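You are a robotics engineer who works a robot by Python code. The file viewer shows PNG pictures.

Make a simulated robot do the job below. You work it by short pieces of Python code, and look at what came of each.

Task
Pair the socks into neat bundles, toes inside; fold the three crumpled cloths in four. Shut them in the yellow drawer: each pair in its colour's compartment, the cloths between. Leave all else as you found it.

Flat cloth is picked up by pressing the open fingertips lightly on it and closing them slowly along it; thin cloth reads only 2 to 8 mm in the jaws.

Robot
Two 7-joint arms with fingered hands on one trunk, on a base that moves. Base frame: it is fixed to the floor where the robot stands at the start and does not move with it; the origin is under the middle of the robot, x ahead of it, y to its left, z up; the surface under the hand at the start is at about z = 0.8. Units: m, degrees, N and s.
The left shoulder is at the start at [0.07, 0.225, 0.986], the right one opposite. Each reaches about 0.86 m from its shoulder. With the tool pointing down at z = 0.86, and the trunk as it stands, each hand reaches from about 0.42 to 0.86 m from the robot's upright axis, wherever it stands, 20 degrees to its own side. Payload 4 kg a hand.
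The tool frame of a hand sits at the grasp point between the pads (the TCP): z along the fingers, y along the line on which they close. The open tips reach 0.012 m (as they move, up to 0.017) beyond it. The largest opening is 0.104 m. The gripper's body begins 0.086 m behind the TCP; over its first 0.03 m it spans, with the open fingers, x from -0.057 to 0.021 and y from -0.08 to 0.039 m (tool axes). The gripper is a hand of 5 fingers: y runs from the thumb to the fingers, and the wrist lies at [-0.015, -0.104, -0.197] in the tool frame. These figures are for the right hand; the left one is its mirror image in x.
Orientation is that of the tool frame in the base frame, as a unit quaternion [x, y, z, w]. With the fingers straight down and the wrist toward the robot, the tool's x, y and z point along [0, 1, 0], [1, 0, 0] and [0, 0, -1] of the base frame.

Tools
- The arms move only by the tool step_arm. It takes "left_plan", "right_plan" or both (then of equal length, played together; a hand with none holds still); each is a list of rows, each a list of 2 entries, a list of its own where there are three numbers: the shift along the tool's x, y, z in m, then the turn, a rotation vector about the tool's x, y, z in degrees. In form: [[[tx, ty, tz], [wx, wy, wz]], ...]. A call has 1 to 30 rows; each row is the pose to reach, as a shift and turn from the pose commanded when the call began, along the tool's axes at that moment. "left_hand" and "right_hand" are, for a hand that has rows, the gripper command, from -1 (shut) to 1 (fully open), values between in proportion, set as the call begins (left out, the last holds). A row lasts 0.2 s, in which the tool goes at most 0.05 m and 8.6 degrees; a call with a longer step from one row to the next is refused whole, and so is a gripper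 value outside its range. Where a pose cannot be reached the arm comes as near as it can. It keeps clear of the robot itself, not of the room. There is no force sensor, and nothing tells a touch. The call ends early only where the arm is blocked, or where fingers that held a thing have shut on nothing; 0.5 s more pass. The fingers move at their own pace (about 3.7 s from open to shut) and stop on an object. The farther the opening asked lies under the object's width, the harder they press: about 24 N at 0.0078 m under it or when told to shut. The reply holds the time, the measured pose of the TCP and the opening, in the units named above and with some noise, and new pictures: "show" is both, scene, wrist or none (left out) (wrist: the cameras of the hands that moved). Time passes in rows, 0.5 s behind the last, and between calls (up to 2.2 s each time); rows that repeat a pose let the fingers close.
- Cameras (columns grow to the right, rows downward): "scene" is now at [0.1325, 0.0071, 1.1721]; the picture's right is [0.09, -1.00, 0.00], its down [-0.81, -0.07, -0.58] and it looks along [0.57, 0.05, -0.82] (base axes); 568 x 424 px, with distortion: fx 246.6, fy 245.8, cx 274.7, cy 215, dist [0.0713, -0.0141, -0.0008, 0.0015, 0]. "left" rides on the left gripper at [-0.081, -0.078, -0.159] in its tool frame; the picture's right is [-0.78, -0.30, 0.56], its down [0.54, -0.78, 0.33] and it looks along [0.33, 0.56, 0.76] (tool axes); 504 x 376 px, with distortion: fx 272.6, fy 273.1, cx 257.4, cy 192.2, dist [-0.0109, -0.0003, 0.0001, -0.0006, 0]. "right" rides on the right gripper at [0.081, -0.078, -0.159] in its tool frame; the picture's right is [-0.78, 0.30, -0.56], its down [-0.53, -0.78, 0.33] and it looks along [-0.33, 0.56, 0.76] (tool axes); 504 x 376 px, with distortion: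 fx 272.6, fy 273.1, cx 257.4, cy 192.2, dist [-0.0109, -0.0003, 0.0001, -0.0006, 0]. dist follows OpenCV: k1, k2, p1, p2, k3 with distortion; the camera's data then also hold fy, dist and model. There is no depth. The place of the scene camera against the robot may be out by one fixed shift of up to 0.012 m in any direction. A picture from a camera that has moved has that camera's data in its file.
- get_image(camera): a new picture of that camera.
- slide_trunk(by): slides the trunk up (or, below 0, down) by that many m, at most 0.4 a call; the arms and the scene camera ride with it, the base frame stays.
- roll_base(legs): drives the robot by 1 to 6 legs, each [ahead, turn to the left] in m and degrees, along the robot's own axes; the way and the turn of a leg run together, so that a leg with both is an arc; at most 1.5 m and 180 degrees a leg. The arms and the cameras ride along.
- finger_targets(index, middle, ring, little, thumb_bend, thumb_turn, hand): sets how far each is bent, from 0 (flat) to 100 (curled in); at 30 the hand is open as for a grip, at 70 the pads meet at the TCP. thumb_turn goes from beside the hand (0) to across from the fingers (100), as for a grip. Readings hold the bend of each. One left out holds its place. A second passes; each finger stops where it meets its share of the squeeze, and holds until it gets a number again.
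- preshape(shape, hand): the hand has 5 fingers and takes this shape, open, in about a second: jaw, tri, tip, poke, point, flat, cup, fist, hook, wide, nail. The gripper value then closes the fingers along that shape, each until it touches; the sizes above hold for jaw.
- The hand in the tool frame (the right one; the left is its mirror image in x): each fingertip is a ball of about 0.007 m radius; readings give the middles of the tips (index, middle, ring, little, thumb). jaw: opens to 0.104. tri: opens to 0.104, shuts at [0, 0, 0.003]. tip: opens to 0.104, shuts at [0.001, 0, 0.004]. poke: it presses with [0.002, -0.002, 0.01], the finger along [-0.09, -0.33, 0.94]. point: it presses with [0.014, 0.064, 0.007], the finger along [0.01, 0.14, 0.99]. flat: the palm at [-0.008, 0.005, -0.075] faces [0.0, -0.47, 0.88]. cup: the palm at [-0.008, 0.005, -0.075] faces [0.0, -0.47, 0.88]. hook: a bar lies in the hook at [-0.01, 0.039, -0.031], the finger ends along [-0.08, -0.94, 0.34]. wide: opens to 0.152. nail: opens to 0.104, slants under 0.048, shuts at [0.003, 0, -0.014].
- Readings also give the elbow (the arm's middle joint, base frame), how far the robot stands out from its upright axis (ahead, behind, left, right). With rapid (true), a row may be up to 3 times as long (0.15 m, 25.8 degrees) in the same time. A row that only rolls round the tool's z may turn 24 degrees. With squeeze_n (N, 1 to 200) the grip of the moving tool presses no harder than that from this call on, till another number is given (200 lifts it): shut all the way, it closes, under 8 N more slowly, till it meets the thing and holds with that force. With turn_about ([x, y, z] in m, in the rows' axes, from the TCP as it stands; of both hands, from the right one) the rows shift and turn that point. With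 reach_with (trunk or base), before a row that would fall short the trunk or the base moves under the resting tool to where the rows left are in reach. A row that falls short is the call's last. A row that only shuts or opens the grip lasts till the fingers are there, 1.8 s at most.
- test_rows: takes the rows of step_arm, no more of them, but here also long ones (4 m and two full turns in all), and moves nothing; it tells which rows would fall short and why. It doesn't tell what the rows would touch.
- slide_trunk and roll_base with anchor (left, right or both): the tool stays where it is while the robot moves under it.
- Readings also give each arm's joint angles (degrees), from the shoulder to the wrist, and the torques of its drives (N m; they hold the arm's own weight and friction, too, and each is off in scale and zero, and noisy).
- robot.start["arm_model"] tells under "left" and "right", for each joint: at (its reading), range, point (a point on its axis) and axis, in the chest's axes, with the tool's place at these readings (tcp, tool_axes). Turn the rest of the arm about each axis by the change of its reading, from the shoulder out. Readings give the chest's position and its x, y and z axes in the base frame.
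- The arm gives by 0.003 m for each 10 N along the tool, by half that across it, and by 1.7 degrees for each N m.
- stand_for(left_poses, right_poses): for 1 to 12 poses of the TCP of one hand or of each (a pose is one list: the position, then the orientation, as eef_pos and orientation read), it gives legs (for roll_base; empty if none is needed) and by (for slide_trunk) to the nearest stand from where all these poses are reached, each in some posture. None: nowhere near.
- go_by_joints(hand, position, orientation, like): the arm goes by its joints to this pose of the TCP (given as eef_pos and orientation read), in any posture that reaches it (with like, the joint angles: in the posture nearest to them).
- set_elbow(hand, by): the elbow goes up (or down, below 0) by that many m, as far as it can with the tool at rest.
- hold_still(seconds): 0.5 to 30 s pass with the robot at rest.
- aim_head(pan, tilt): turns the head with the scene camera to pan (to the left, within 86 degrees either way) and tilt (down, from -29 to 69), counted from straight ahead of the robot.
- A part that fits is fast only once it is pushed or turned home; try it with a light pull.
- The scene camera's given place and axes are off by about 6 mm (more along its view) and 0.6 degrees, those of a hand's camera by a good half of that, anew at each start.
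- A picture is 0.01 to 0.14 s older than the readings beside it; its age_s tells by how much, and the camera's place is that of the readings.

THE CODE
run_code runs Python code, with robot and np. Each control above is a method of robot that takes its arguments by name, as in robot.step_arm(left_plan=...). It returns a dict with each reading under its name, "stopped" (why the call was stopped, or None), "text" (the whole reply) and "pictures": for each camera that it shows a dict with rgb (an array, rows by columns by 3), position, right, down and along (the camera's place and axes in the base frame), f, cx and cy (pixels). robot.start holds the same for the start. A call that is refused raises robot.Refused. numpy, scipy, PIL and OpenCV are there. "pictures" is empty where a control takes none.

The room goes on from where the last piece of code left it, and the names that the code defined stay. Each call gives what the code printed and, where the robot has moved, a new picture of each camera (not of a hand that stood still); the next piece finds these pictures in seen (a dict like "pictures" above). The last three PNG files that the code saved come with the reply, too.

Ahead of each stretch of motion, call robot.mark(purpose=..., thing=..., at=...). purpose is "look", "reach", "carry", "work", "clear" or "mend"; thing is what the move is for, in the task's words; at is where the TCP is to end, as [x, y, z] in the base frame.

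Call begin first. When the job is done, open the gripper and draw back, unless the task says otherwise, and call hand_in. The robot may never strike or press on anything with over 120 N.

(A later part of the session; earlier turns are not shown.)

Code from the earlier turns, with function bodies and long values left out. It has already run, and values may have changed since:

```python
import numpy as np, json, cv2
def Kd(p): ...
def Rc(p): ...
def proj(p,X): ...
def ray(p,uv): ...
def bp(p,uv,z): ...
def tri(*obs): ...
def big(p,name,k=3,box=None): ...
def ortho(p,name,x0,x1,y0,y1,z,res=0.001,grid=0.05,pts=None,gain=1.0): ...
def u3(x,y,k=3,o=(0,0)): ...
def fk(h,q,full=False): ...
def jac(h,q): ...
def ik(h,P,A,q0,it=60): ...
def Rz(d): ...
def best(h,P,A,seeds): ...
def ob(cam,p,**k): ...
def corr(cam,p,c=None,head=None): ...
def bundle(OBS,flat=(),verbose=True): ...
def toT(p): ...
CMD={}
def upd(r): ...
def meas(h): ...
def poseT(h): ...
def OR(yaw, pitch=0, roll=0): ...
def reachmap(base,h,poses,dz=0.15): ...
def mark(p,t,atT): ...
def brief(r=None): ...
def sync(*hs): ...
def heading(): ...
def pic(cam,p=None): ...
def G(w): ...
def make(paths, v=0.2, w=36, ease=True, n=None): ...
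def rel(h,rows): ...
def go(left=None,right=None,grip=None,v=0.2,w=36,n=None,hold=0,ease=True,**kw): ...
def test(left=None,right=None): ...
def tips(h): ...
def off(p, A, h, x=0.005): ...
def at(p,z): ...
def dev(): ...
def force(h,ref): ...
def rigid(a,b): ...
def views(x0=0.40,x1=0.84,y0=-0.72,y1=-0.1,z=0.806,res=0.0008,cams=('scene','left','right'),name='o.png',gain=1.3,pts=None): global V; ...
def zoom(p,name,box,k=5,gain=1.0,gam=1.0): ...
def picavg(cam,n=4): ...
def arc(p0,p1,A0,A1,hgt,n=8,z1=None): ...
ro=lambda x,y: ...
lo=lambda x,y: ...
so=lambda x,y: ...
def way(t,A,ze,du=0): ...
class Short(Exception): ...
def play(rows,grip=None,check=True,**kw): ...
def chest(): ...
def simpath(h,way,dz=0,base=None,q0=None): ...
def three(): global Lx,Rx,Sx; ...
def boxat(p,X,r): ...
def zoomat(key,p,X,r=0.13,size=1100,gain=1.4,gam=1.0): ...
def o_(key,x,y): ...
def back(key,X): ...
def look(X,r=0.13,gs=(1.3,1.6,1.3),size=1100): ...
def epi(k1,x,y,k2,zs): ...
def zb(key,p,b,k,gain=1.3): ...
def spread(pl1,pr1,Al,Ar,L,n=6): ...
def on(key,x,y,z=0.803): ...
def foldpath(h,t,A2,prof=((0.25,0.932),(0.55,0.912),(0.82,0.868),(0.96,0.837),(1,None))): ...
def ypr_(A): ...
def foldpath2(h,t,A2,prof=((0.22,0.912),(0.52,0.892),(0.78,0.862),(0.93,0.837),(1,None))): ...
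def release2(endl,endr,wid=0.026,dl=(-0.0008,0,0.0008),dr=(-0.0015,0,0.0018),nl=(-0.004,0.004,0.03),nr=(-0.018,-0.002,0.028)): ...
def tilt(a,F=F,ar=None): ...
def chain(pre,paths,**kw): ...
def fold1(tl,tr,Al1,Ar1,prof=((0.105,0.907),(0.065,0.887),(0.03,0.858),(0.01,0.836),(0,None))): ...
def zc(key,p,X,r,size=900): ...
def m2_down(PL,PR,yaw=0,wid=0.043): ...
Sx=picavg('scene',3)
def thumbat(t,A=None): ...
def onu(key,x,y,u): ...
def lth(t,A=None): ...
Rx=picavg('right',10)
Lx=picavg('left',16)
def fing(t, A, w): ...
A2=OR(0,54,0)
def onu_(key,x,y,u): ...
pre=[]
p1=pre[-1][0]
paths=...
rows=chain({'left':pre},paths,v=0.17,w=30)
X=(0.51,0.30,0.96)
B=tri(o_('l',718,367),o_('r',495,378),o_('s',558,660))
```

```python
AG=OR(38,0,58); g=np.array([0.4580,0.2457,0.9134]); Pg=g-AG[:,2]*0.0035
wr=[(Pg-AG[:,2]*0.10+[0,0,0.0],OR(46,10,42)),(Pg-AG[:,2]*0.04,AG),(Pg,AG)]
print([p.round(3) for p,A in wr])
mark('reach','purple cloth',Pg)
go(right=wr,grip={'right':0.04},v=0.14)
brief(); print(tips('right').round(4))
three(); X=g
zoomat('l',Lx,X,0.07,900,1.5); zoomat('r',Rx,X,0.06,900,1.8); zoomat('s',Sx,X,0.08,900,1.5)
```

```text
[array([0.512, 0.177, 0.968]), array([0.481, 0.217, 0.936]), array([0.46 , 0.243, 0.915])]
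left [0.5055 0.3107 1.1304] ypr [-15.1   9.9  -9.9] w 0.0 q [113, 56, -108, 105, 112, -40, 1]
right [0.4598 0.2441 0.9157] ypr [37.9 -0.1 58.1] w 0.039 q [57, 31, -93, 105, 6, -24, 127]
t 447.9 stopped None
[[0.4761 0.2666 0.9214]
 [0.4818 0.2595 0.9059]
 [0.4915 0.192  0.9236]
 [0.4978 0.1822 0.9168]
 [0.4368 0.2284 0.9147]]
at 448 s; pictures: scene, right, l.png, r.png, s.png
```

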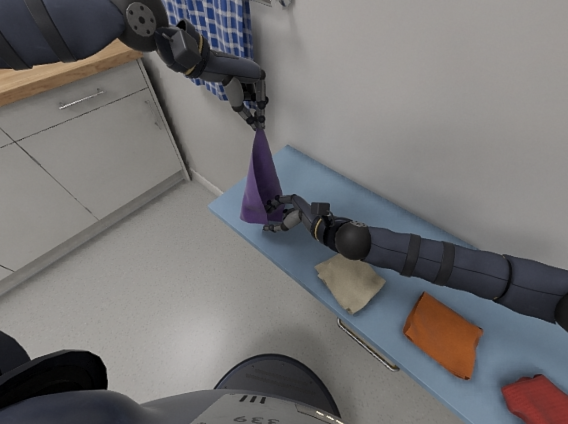

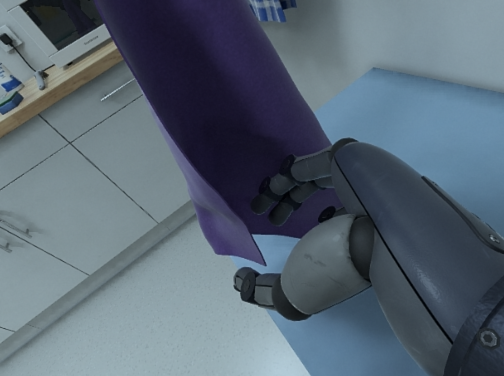

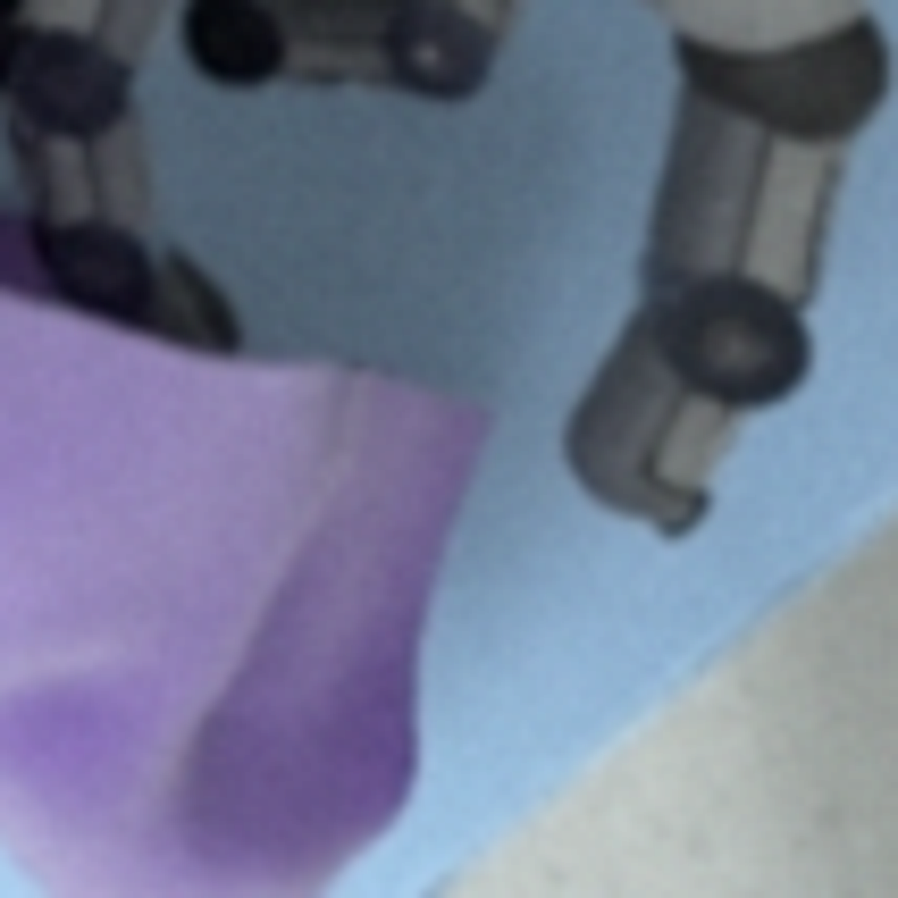

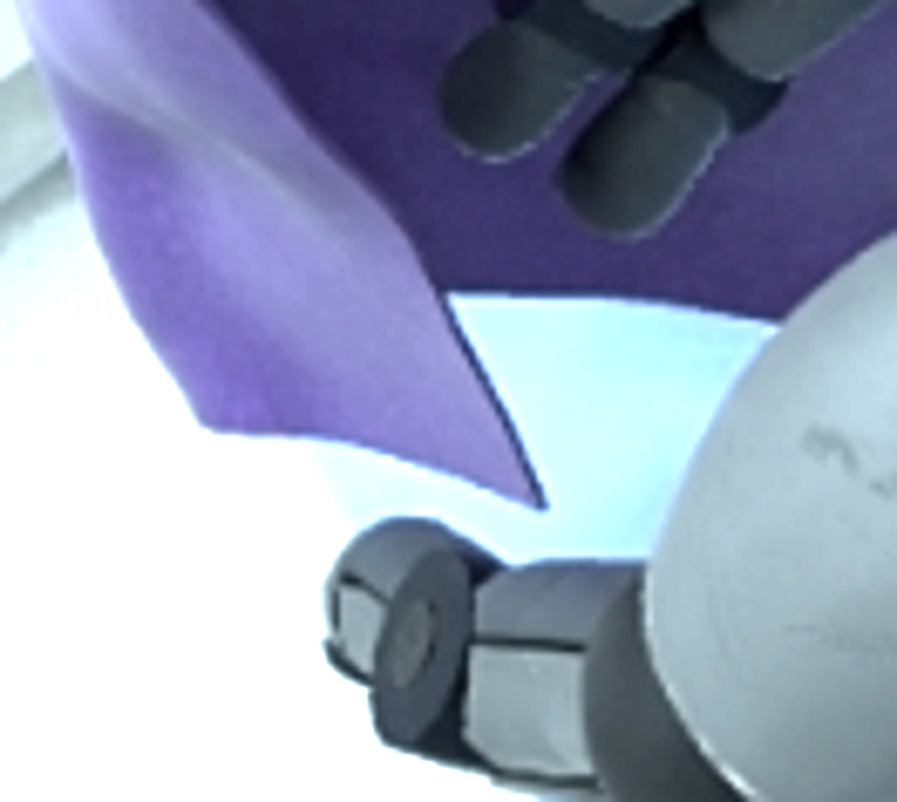

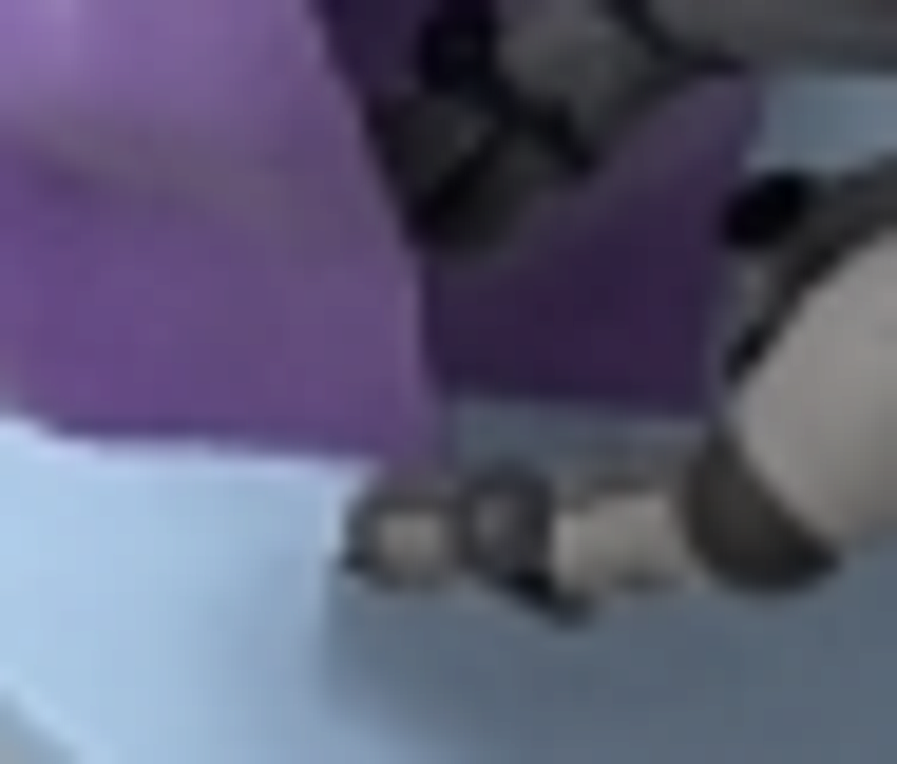

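```python
B=tri(o_('l',493,412),o_('r',545,510)); K=tri(o_('l',355,368),o_('r',410,245)); E=tri(o_('l',415,680),o_('r',320,440))
print(B,K,E)
p,A=poseT('right')
for X_ in (B[0],K[0],E[0]): print(((X_-p)@A).round(4))
e1=(K[0]-B[0]); e1/=np.linalg.norm(e1); e2=E[0]-B[0]; e2-=e1*(e2@e1); e2/=np.linalg.norm(e2)
g_=p+A[:,2]*0.0035; print((g_-B[0])@e1,(g_-B[0])@e2,(g_-B[0])@np.cross(e1,e2))
```

```text
(array([0.4534, 0.237 , 0.8962]), [0.0007, 0.0007]) (array([0.4601, 0.2501, 0.929 ]), [0.0004, 0.0004]) (array([0.437 , 0.2697, 0.8892]), [0.0011, 0.0011])
[-0.0175 -0.0094  0.0089]
[ 0.0137  0.0039 -0.0032]
[-0.0044 -0.0023  0.043 ]
0.020411119773062272 0.001638600304756573 -0.0017395987371957354
at 448 s; pictures: none, as the robot has not moved
```

```python
n=np.cross(e1,e2); g=B[0]+0.0145*e1+0.014*e2
Pg=g-AG[:,2]*0.0035; p0=CMD['right'][0]; print((Pg-p0).round(4))
rows={'right':[(p0+(Pg-p0)*f,AG) for f in (0.35,0.75,1,1,1,1,1,1,1)]}
mark('reach','purple cloth',Pg)
play(rows,{'right':0.0},squeeze_n=10)
brief()
three(); X=g
zoomat('l',Lx,X,0.07,900,1.5); zoomat('r',Rx,X,0.06,900,1.8); zoomat('s',Sx,X,0.08,900,1.5)
```

```text
[-0.0082  0.0086 -0.0075]
left [0.5054 0.3108 1.1304] ypr [-15.1   9.9  -9.9] w 0.0 q [113, 56, -108, 105, 112, -40, 1]
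right [0.4516 0.2525 0.9076] ypr [38.  0. 58.] w 0.0 q [56, 29, -92, 103, 5, -25, 127]
t 450.2 stopped None
at 451 s; pictures: scene, right, l.png, r.png, s.png
```

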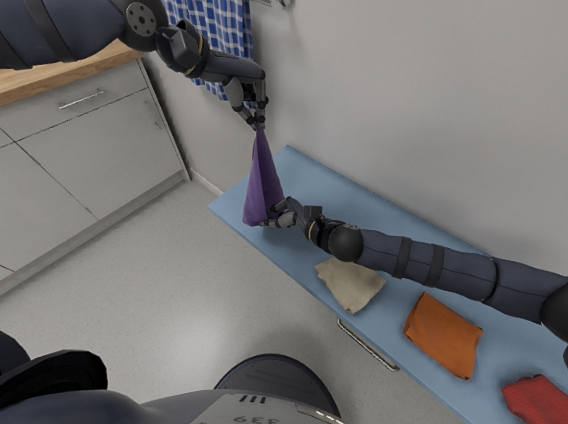

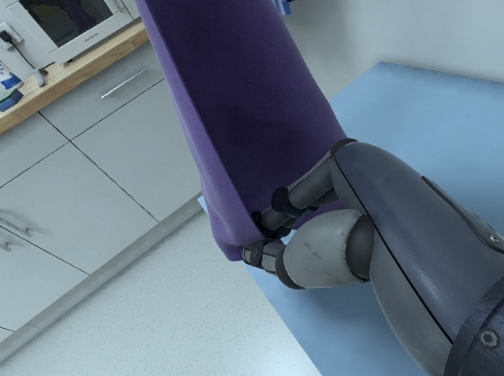

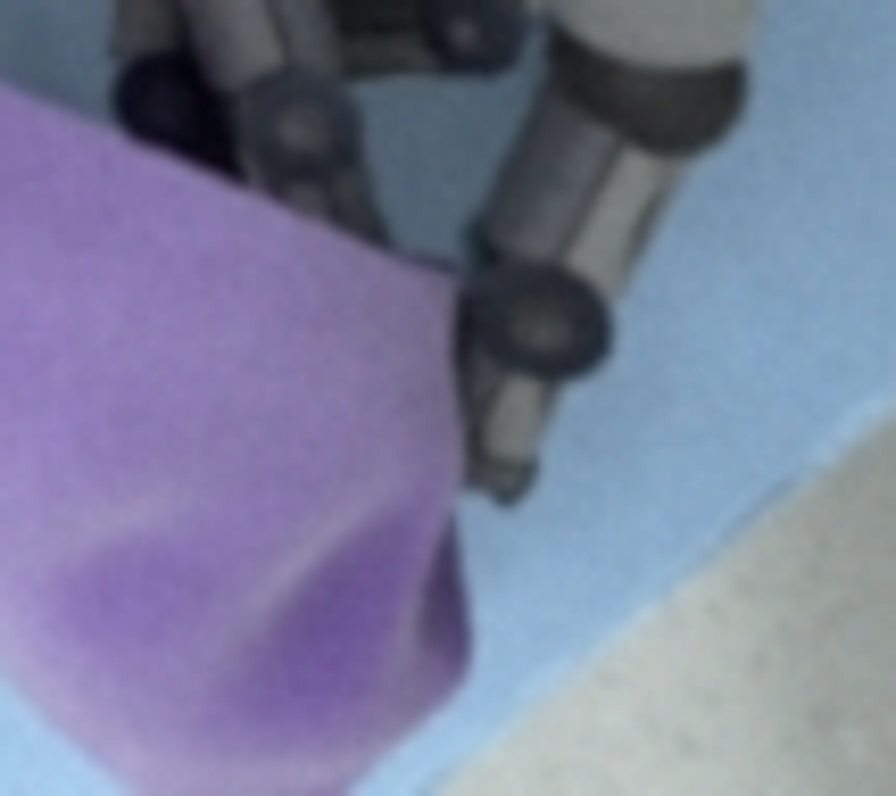

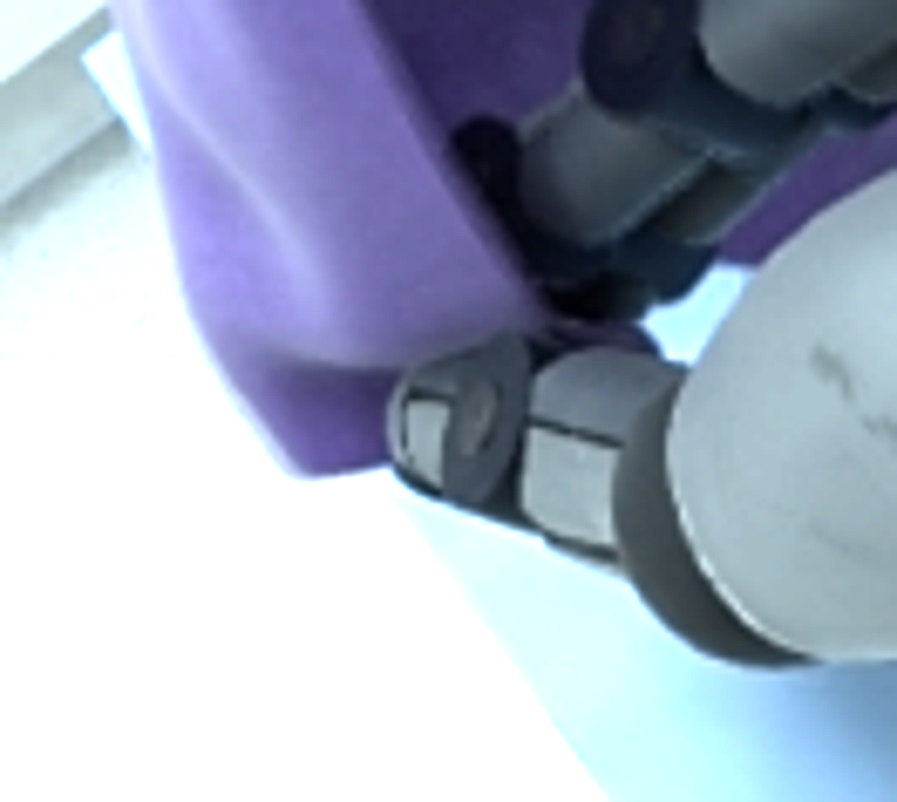

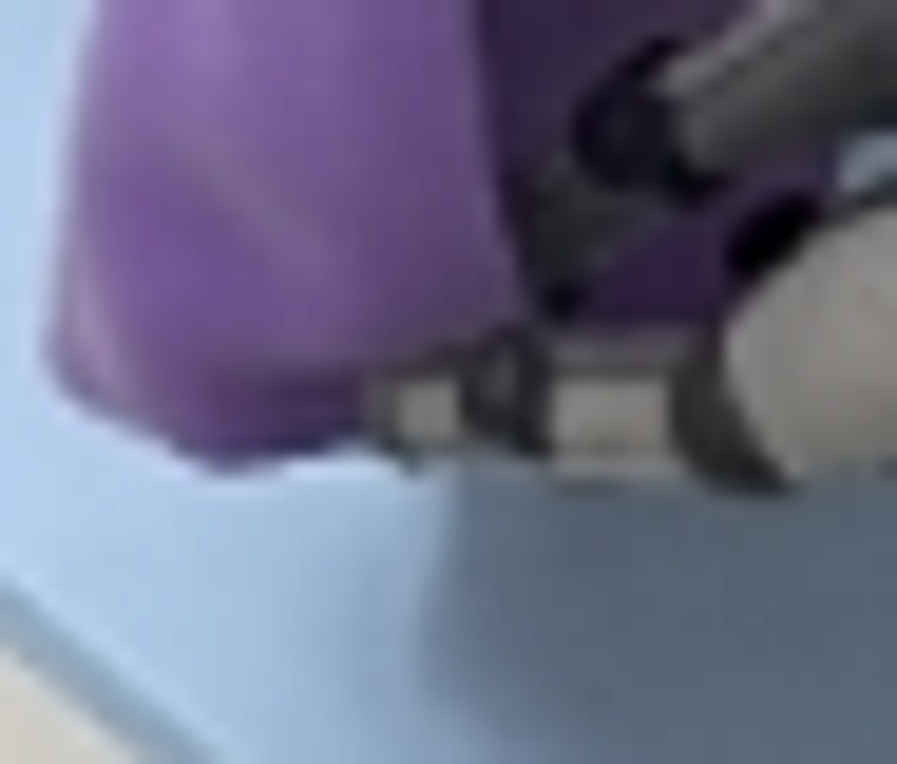

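```python
vc=0.255; hw=0.114
wl,wr=spread((0.548,vc+hw,1.092),(0.548,vc-hw,1.092),OR(-18,8,-10),OR(22,8,8),0.228)
mark('work','purple cloth',wr[-1][0])
go(left=wl,right=wr,v=0.15,w=30)
brief()
for i in range(6): pic('scene')
three(); X=(0.548,vc,0.97)
zoomat('l',Lx,X,0.2,900,1.5); zoomat('r',Rx,X,0.2,900,1.7); zoomat('s',Sx,X,0.19,1000,1.5)
```

```text
left [0.5489 0.3696 1.0926] ypr [-17.9   7.8 -10. ] w 0.0 q [103, 49, -104, 86, 122, -46, -19]
right [0.5479 0.1415 1.0923] ypr [21.9  7.9  7.7] w 0.0 q [101, 28, -95, 122, 53, -88, 106]
t 453.5 stopped None
at 456 s; pictures: scene, right, left, l.png, r.png, s.png
```

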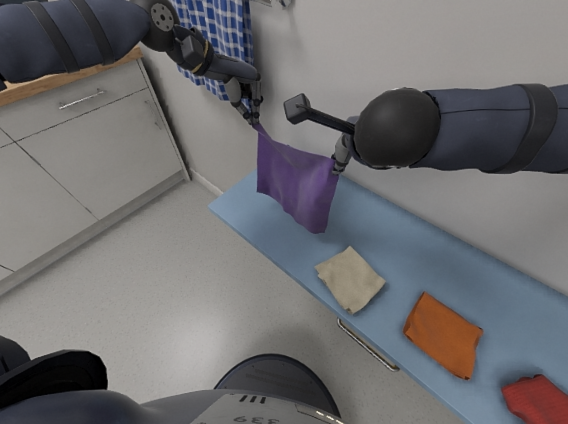

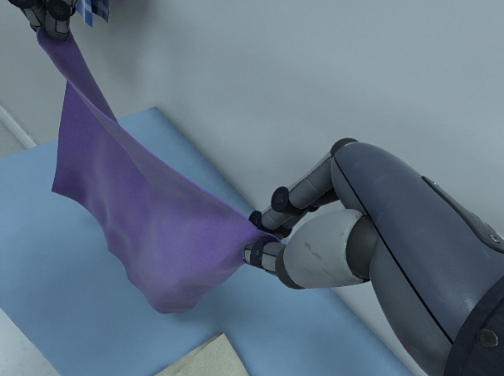

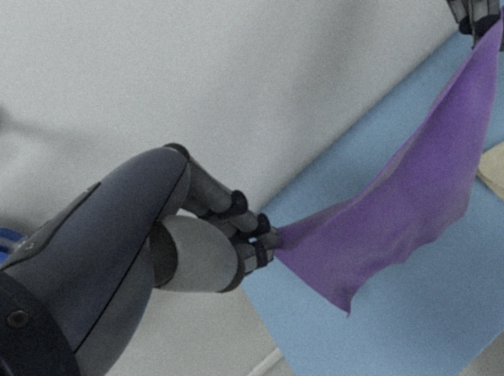

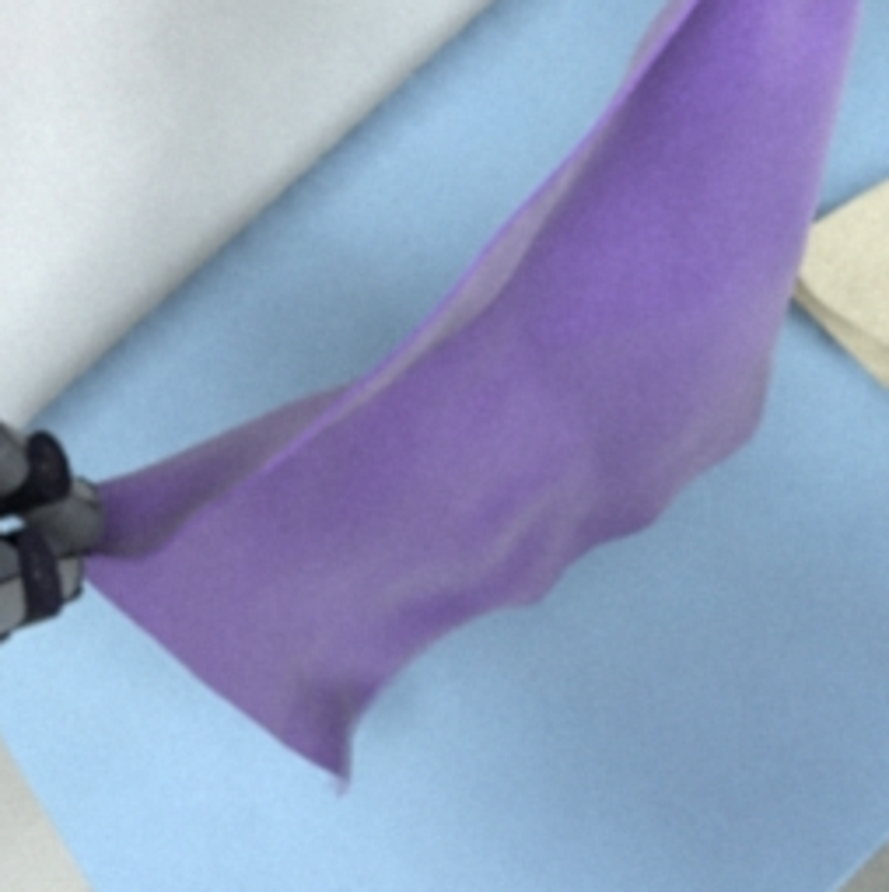

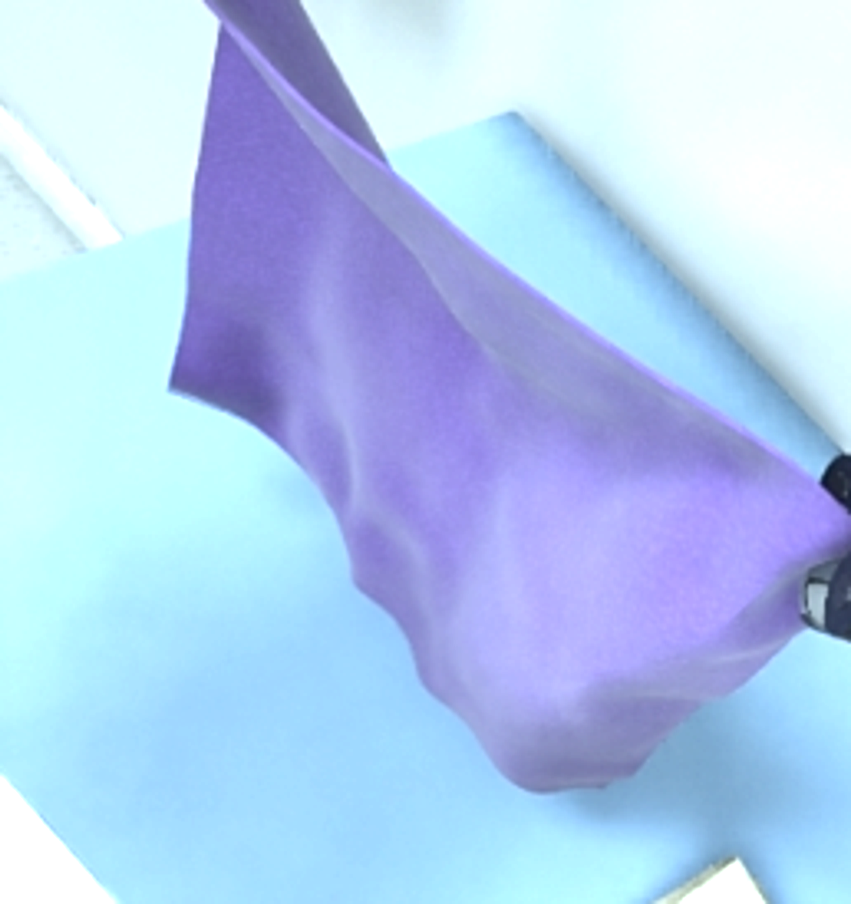

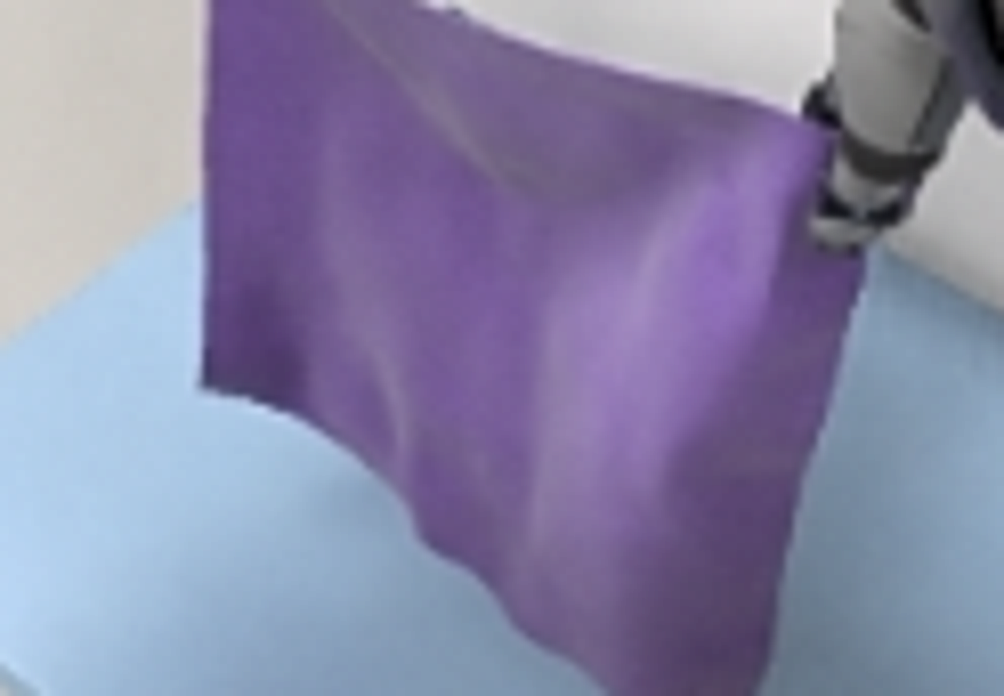

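```python
three()
X=(0.55,0.14,0.86)
zc('l',Lx,X,0.08); zc('r',Rx,X,0.08); zc('s',Sx,X,0.08)
```

```text
at 456 s; pictures: l.png, r.png, s.png
```

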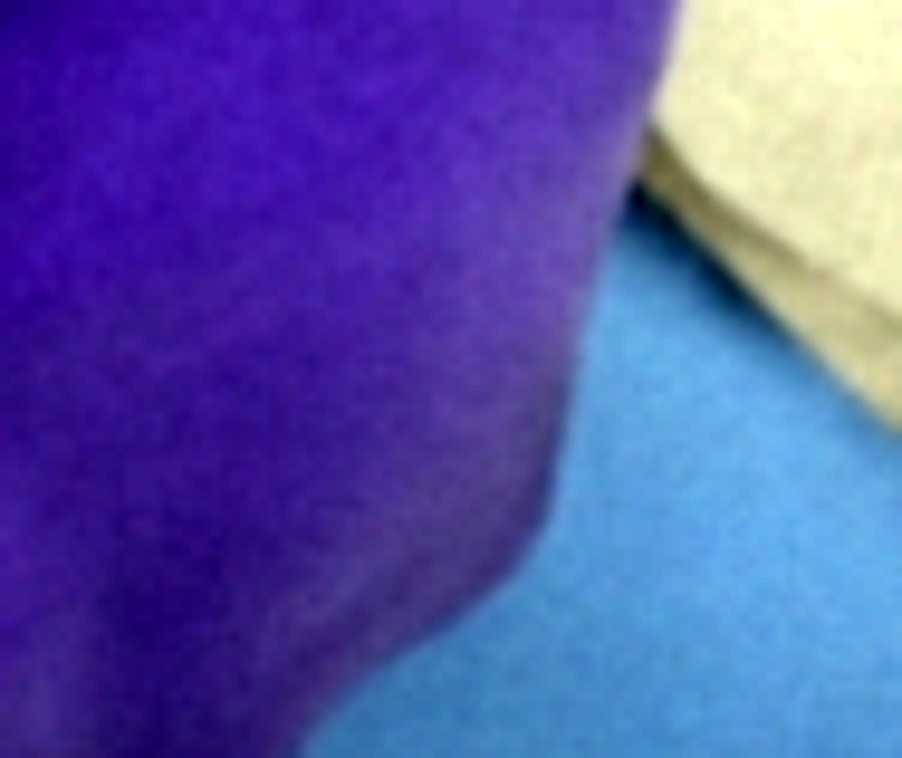

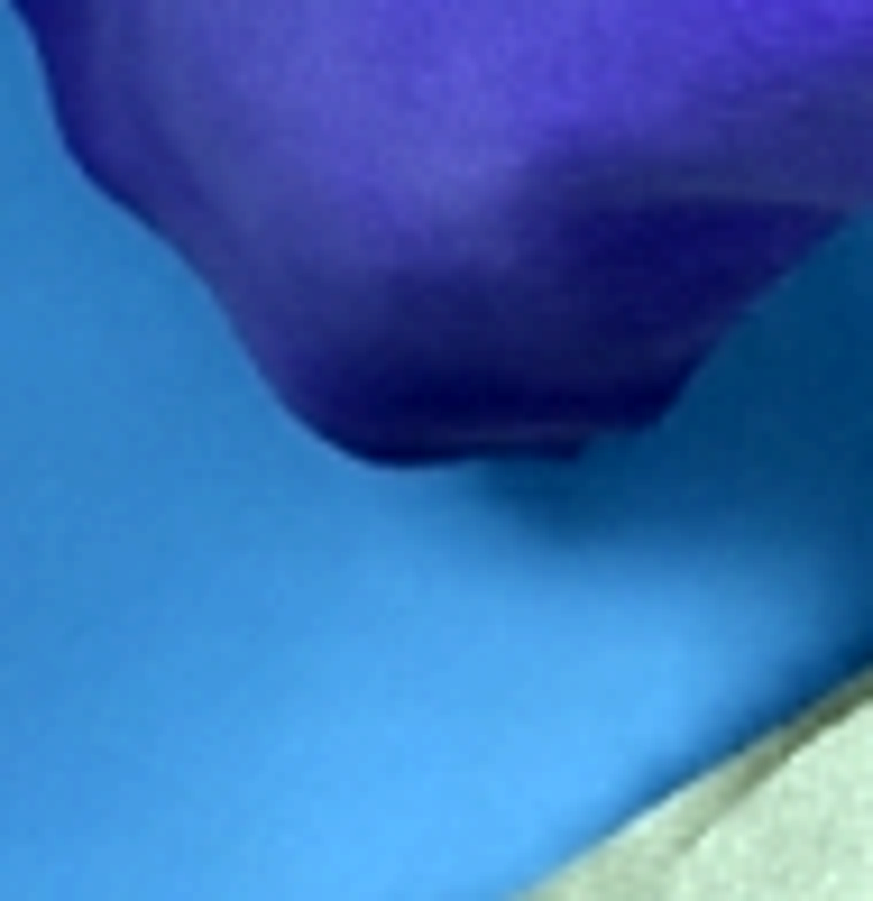

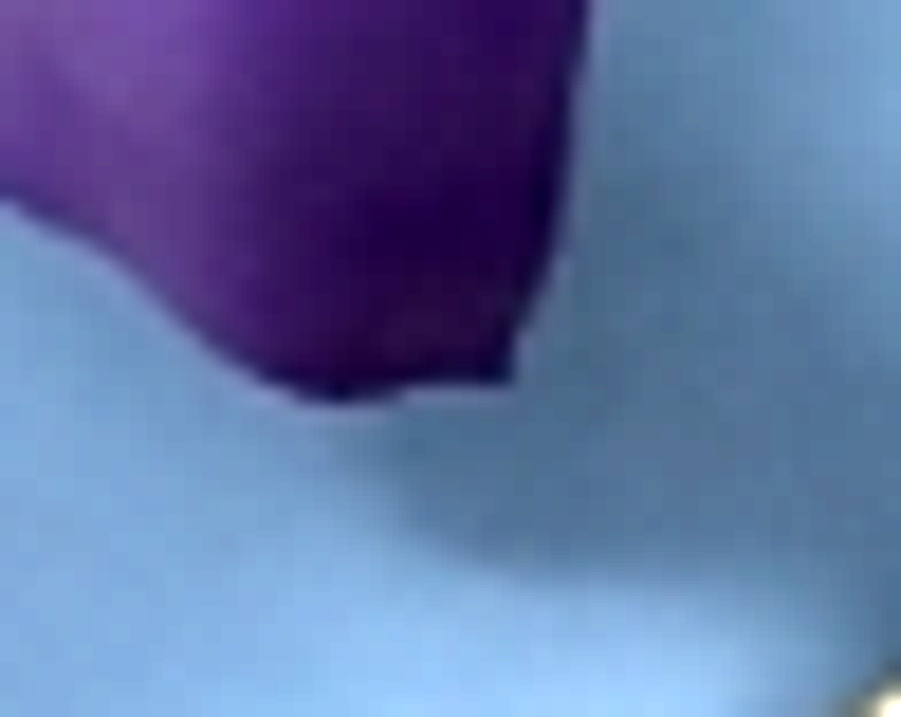

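```python
print('LR corner',tri(o_('r',578,455),o_('s',512,382)))
print('bulge',tri(o_('r',380,462),o_('s',335,402)))
print('side',tri(o_('r',660,425),o_('s',553,255)))
X=(0.548,vc,0.97)
zoomat('l',Lx,X,0.2,900,1.5); zoomat('r',Rx,X,0.2,900,1.7); zoomat('s',Sx,X,0.19,1000,1.5)
print('LL corner',tri(o_('l',345,790),o_('r',170,388),o_('s',202,387)))
print('mid',tri(o_('l',540,600),o_('r',355,582),o_('s',425,545)))
print('mid2',tri(o_('l',650,525),o_('r',425,685),o_('s',525,635)))
```

```text
LR corner (array([0.551 , 0.1282, 0.8661]), [0.0014, 0.0014])
bulge (array([0.5336, 0.1469, 0.861 ]), [0.0005, 0.0005])
side (array([0.5479, 0.1267, 0.9054]), [0.002, 0.002])
LL corner (array([0.5346, 0.3616, 0.8653]), [0.0003, 0.0006, 0.0008])
mid (array([0.54  , 0.2583, 0.8543]), [0.0004, 0.0009, 0.0009])
mid2 (array([0.5339, 0.2084, 0.8528]), [0.0005, 0.0012, 0.0008])
at 456 s; pictures: l.png, r.png, s.png
```

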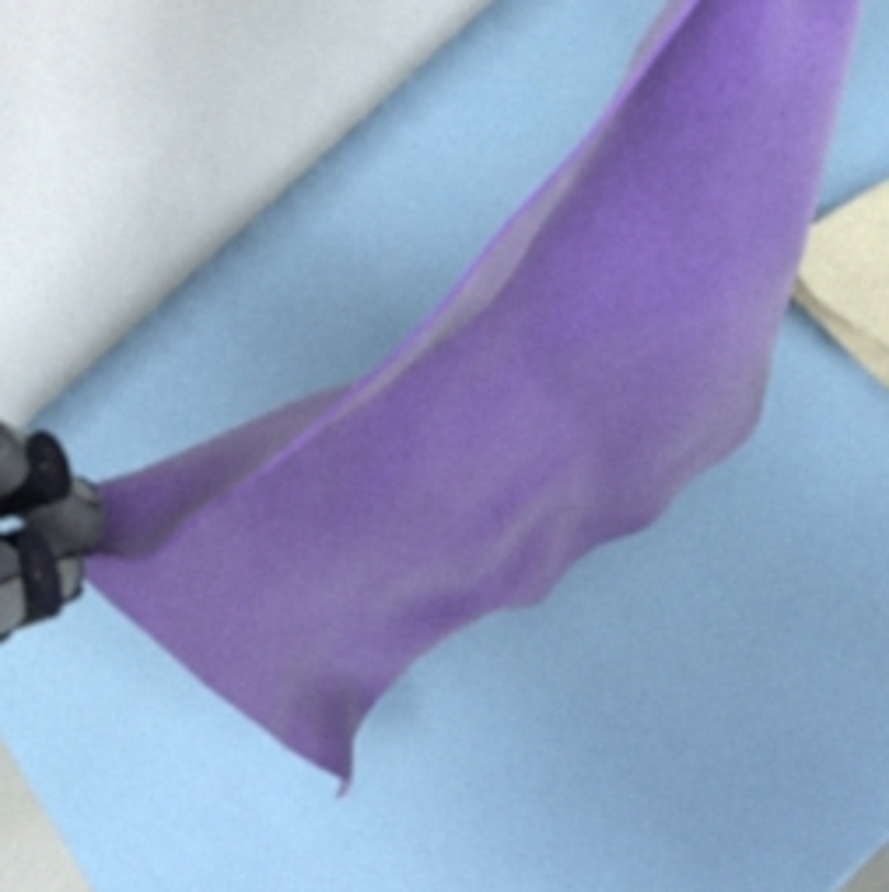

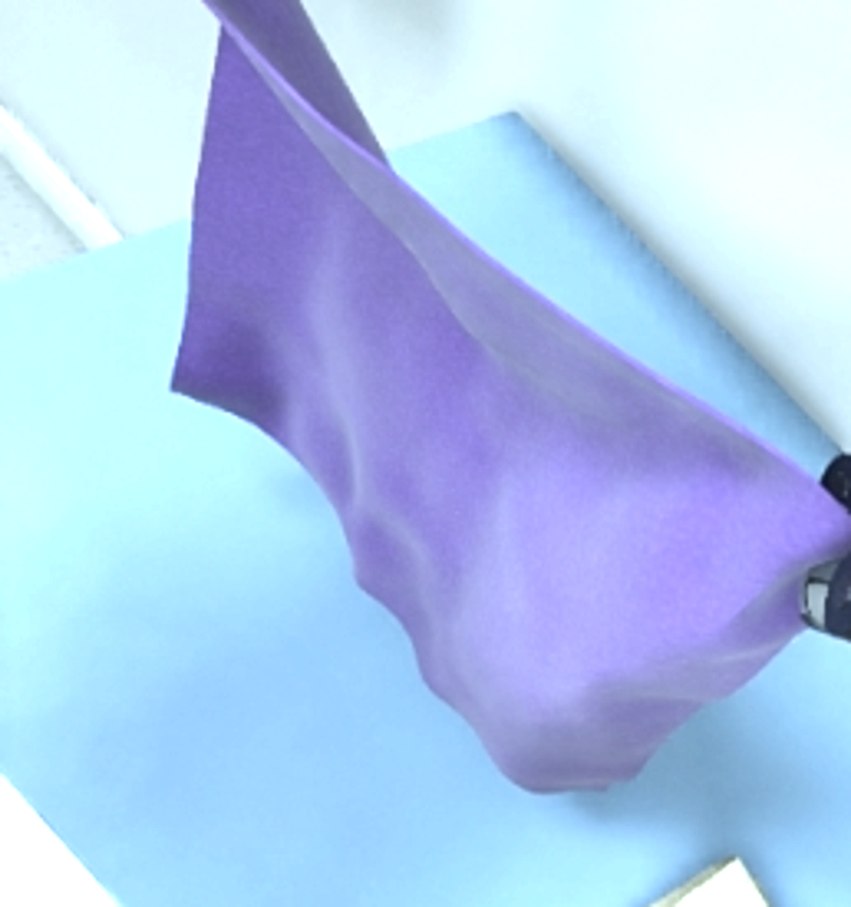

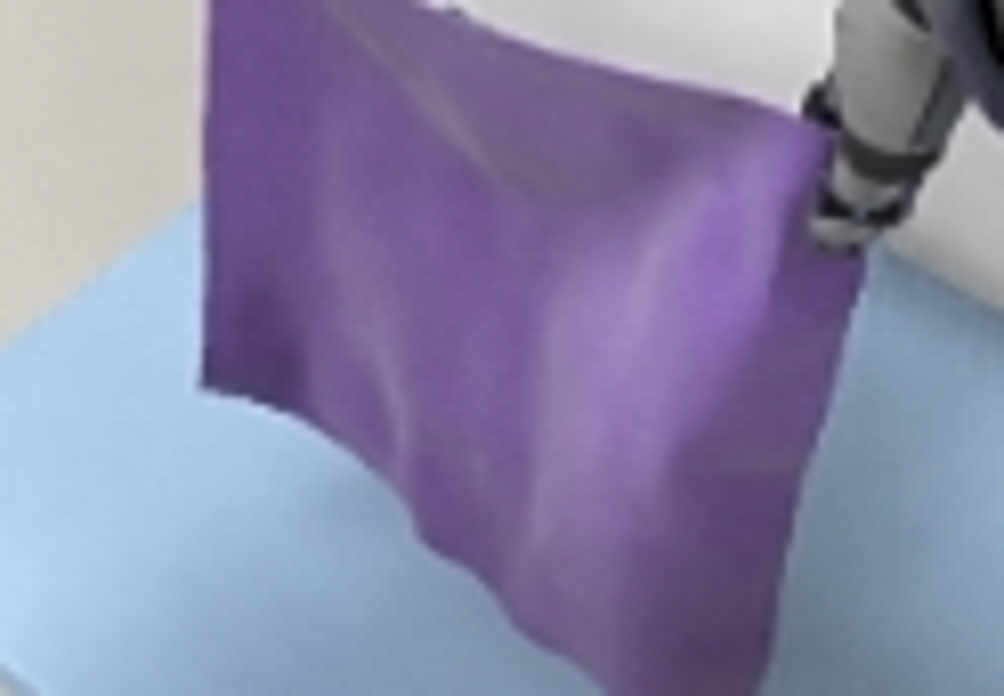

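```python
hw=0.1155
Al=CMD['left'][1]; Ar=CMD['right'][1]
prof=[(0.512,1.062),(0.556,1.023),(0.612,0.969),(0.652,0.926)]
wl=[((u,vc+hw,z),Al) for u,z in prof]; wr=[((u,vc-hw,z),Ar) for u,z in prof]
mark('work','purple cloth',wr[-1][0])
go(left=wl,right=wr,v=0.085)
brief()
three(); X=(0.56,vc,0.83)
zoomat('l',Lx,X,0.17,900,1.5); zoomat('r',Rx,X,0.17,900,1.7); zoomat('s',Sx,X,0.17,1000,1.5)
```

```text
left [0.6524 0.3707 0.9263] ypr [-17.9   7.8  -9.9] w 0.0 q [80, 26, -98, 50, 128, -41, -42]
right [0.6519 0.1398 0.9259] ypr [22.   8.   7.8] w 0.0 q [86, 31, -109, 104, 32, -65, 104]
t 459.6 stopped None
at 460 s; pictures: scene, right, left, l.png, r.png, s.png
```

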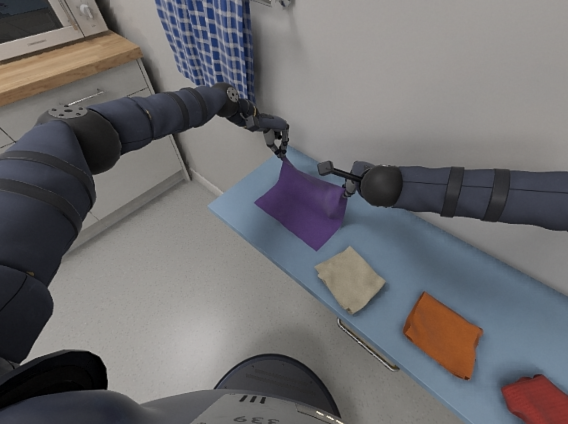

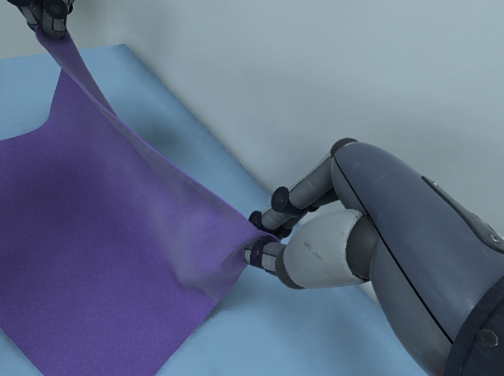

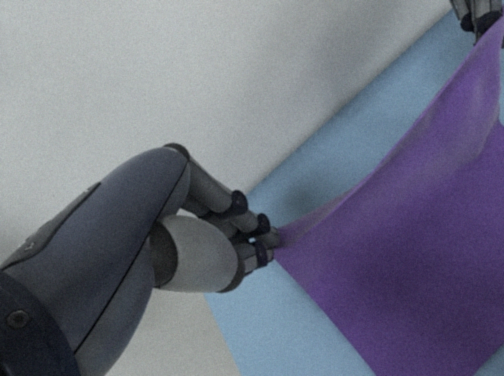

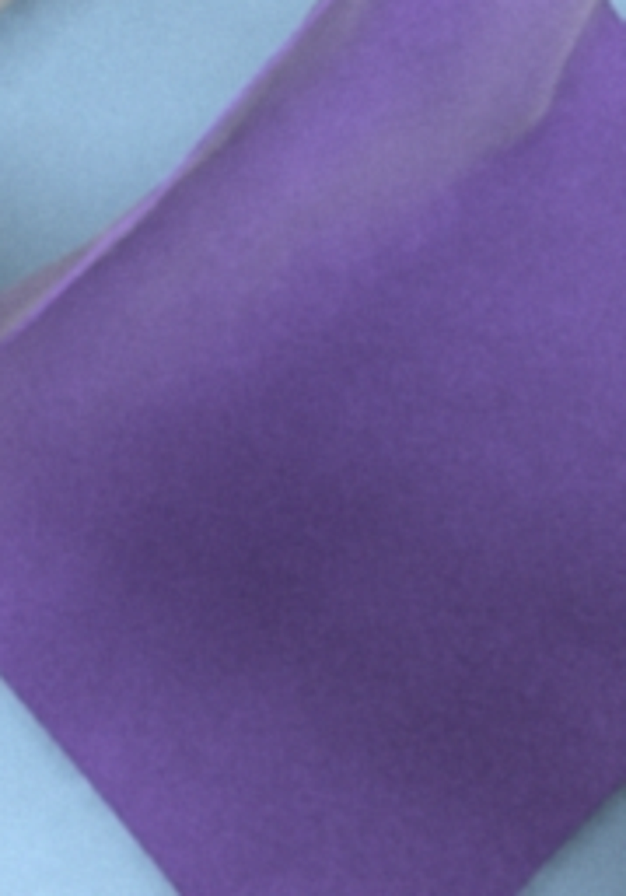

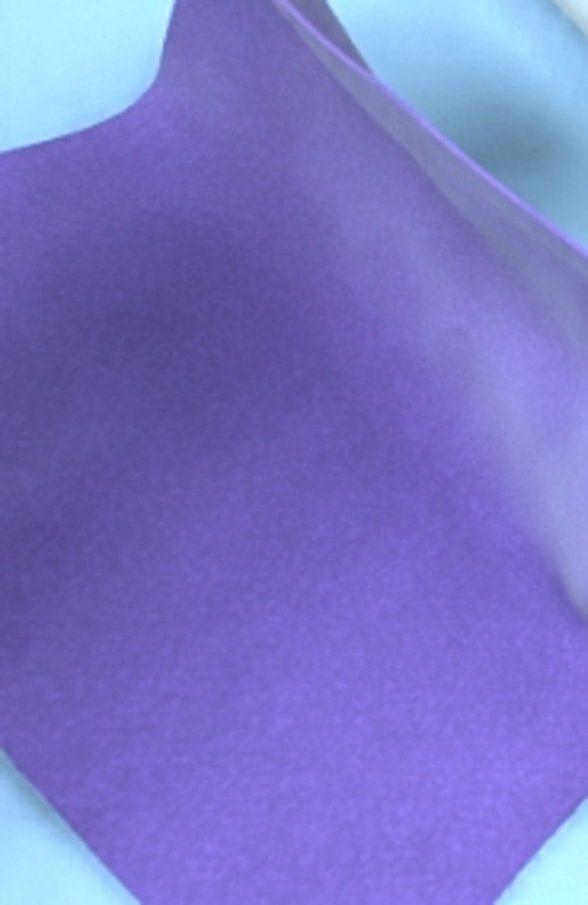

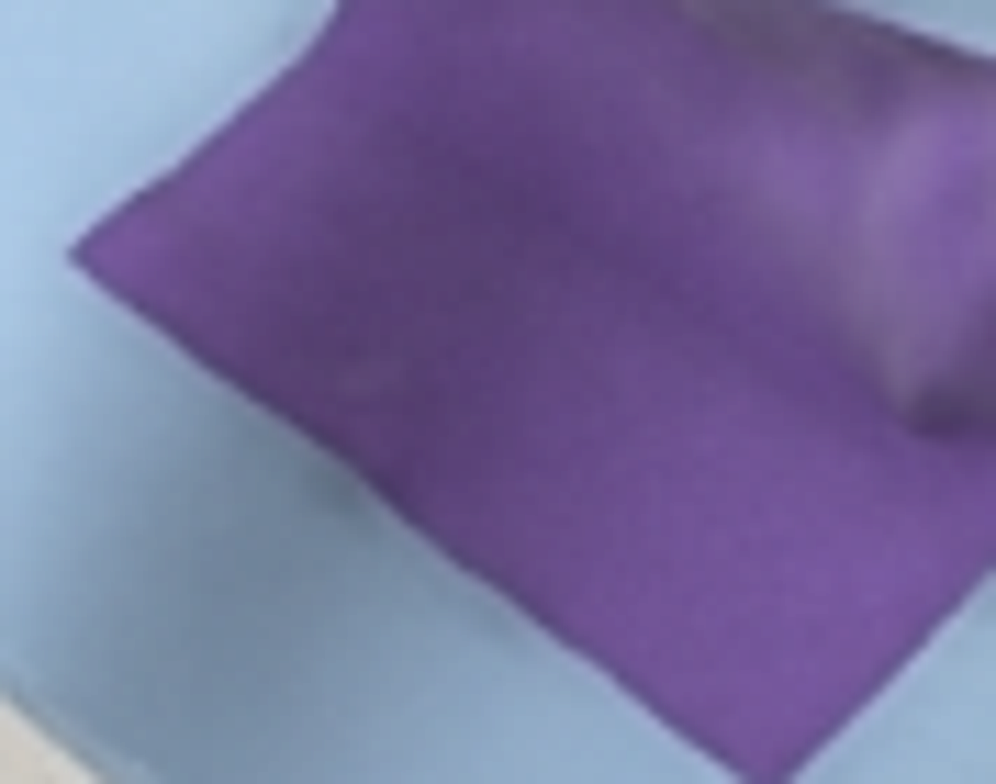

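```python
zoomat('s',Sx,(0.54,vc,0.80),0.21,1200,1.5)
views(0.46,0.68,0.08,0.42,0.802,0.00045)
```

```text
at 460 s; pictures: s.png, o.png
```

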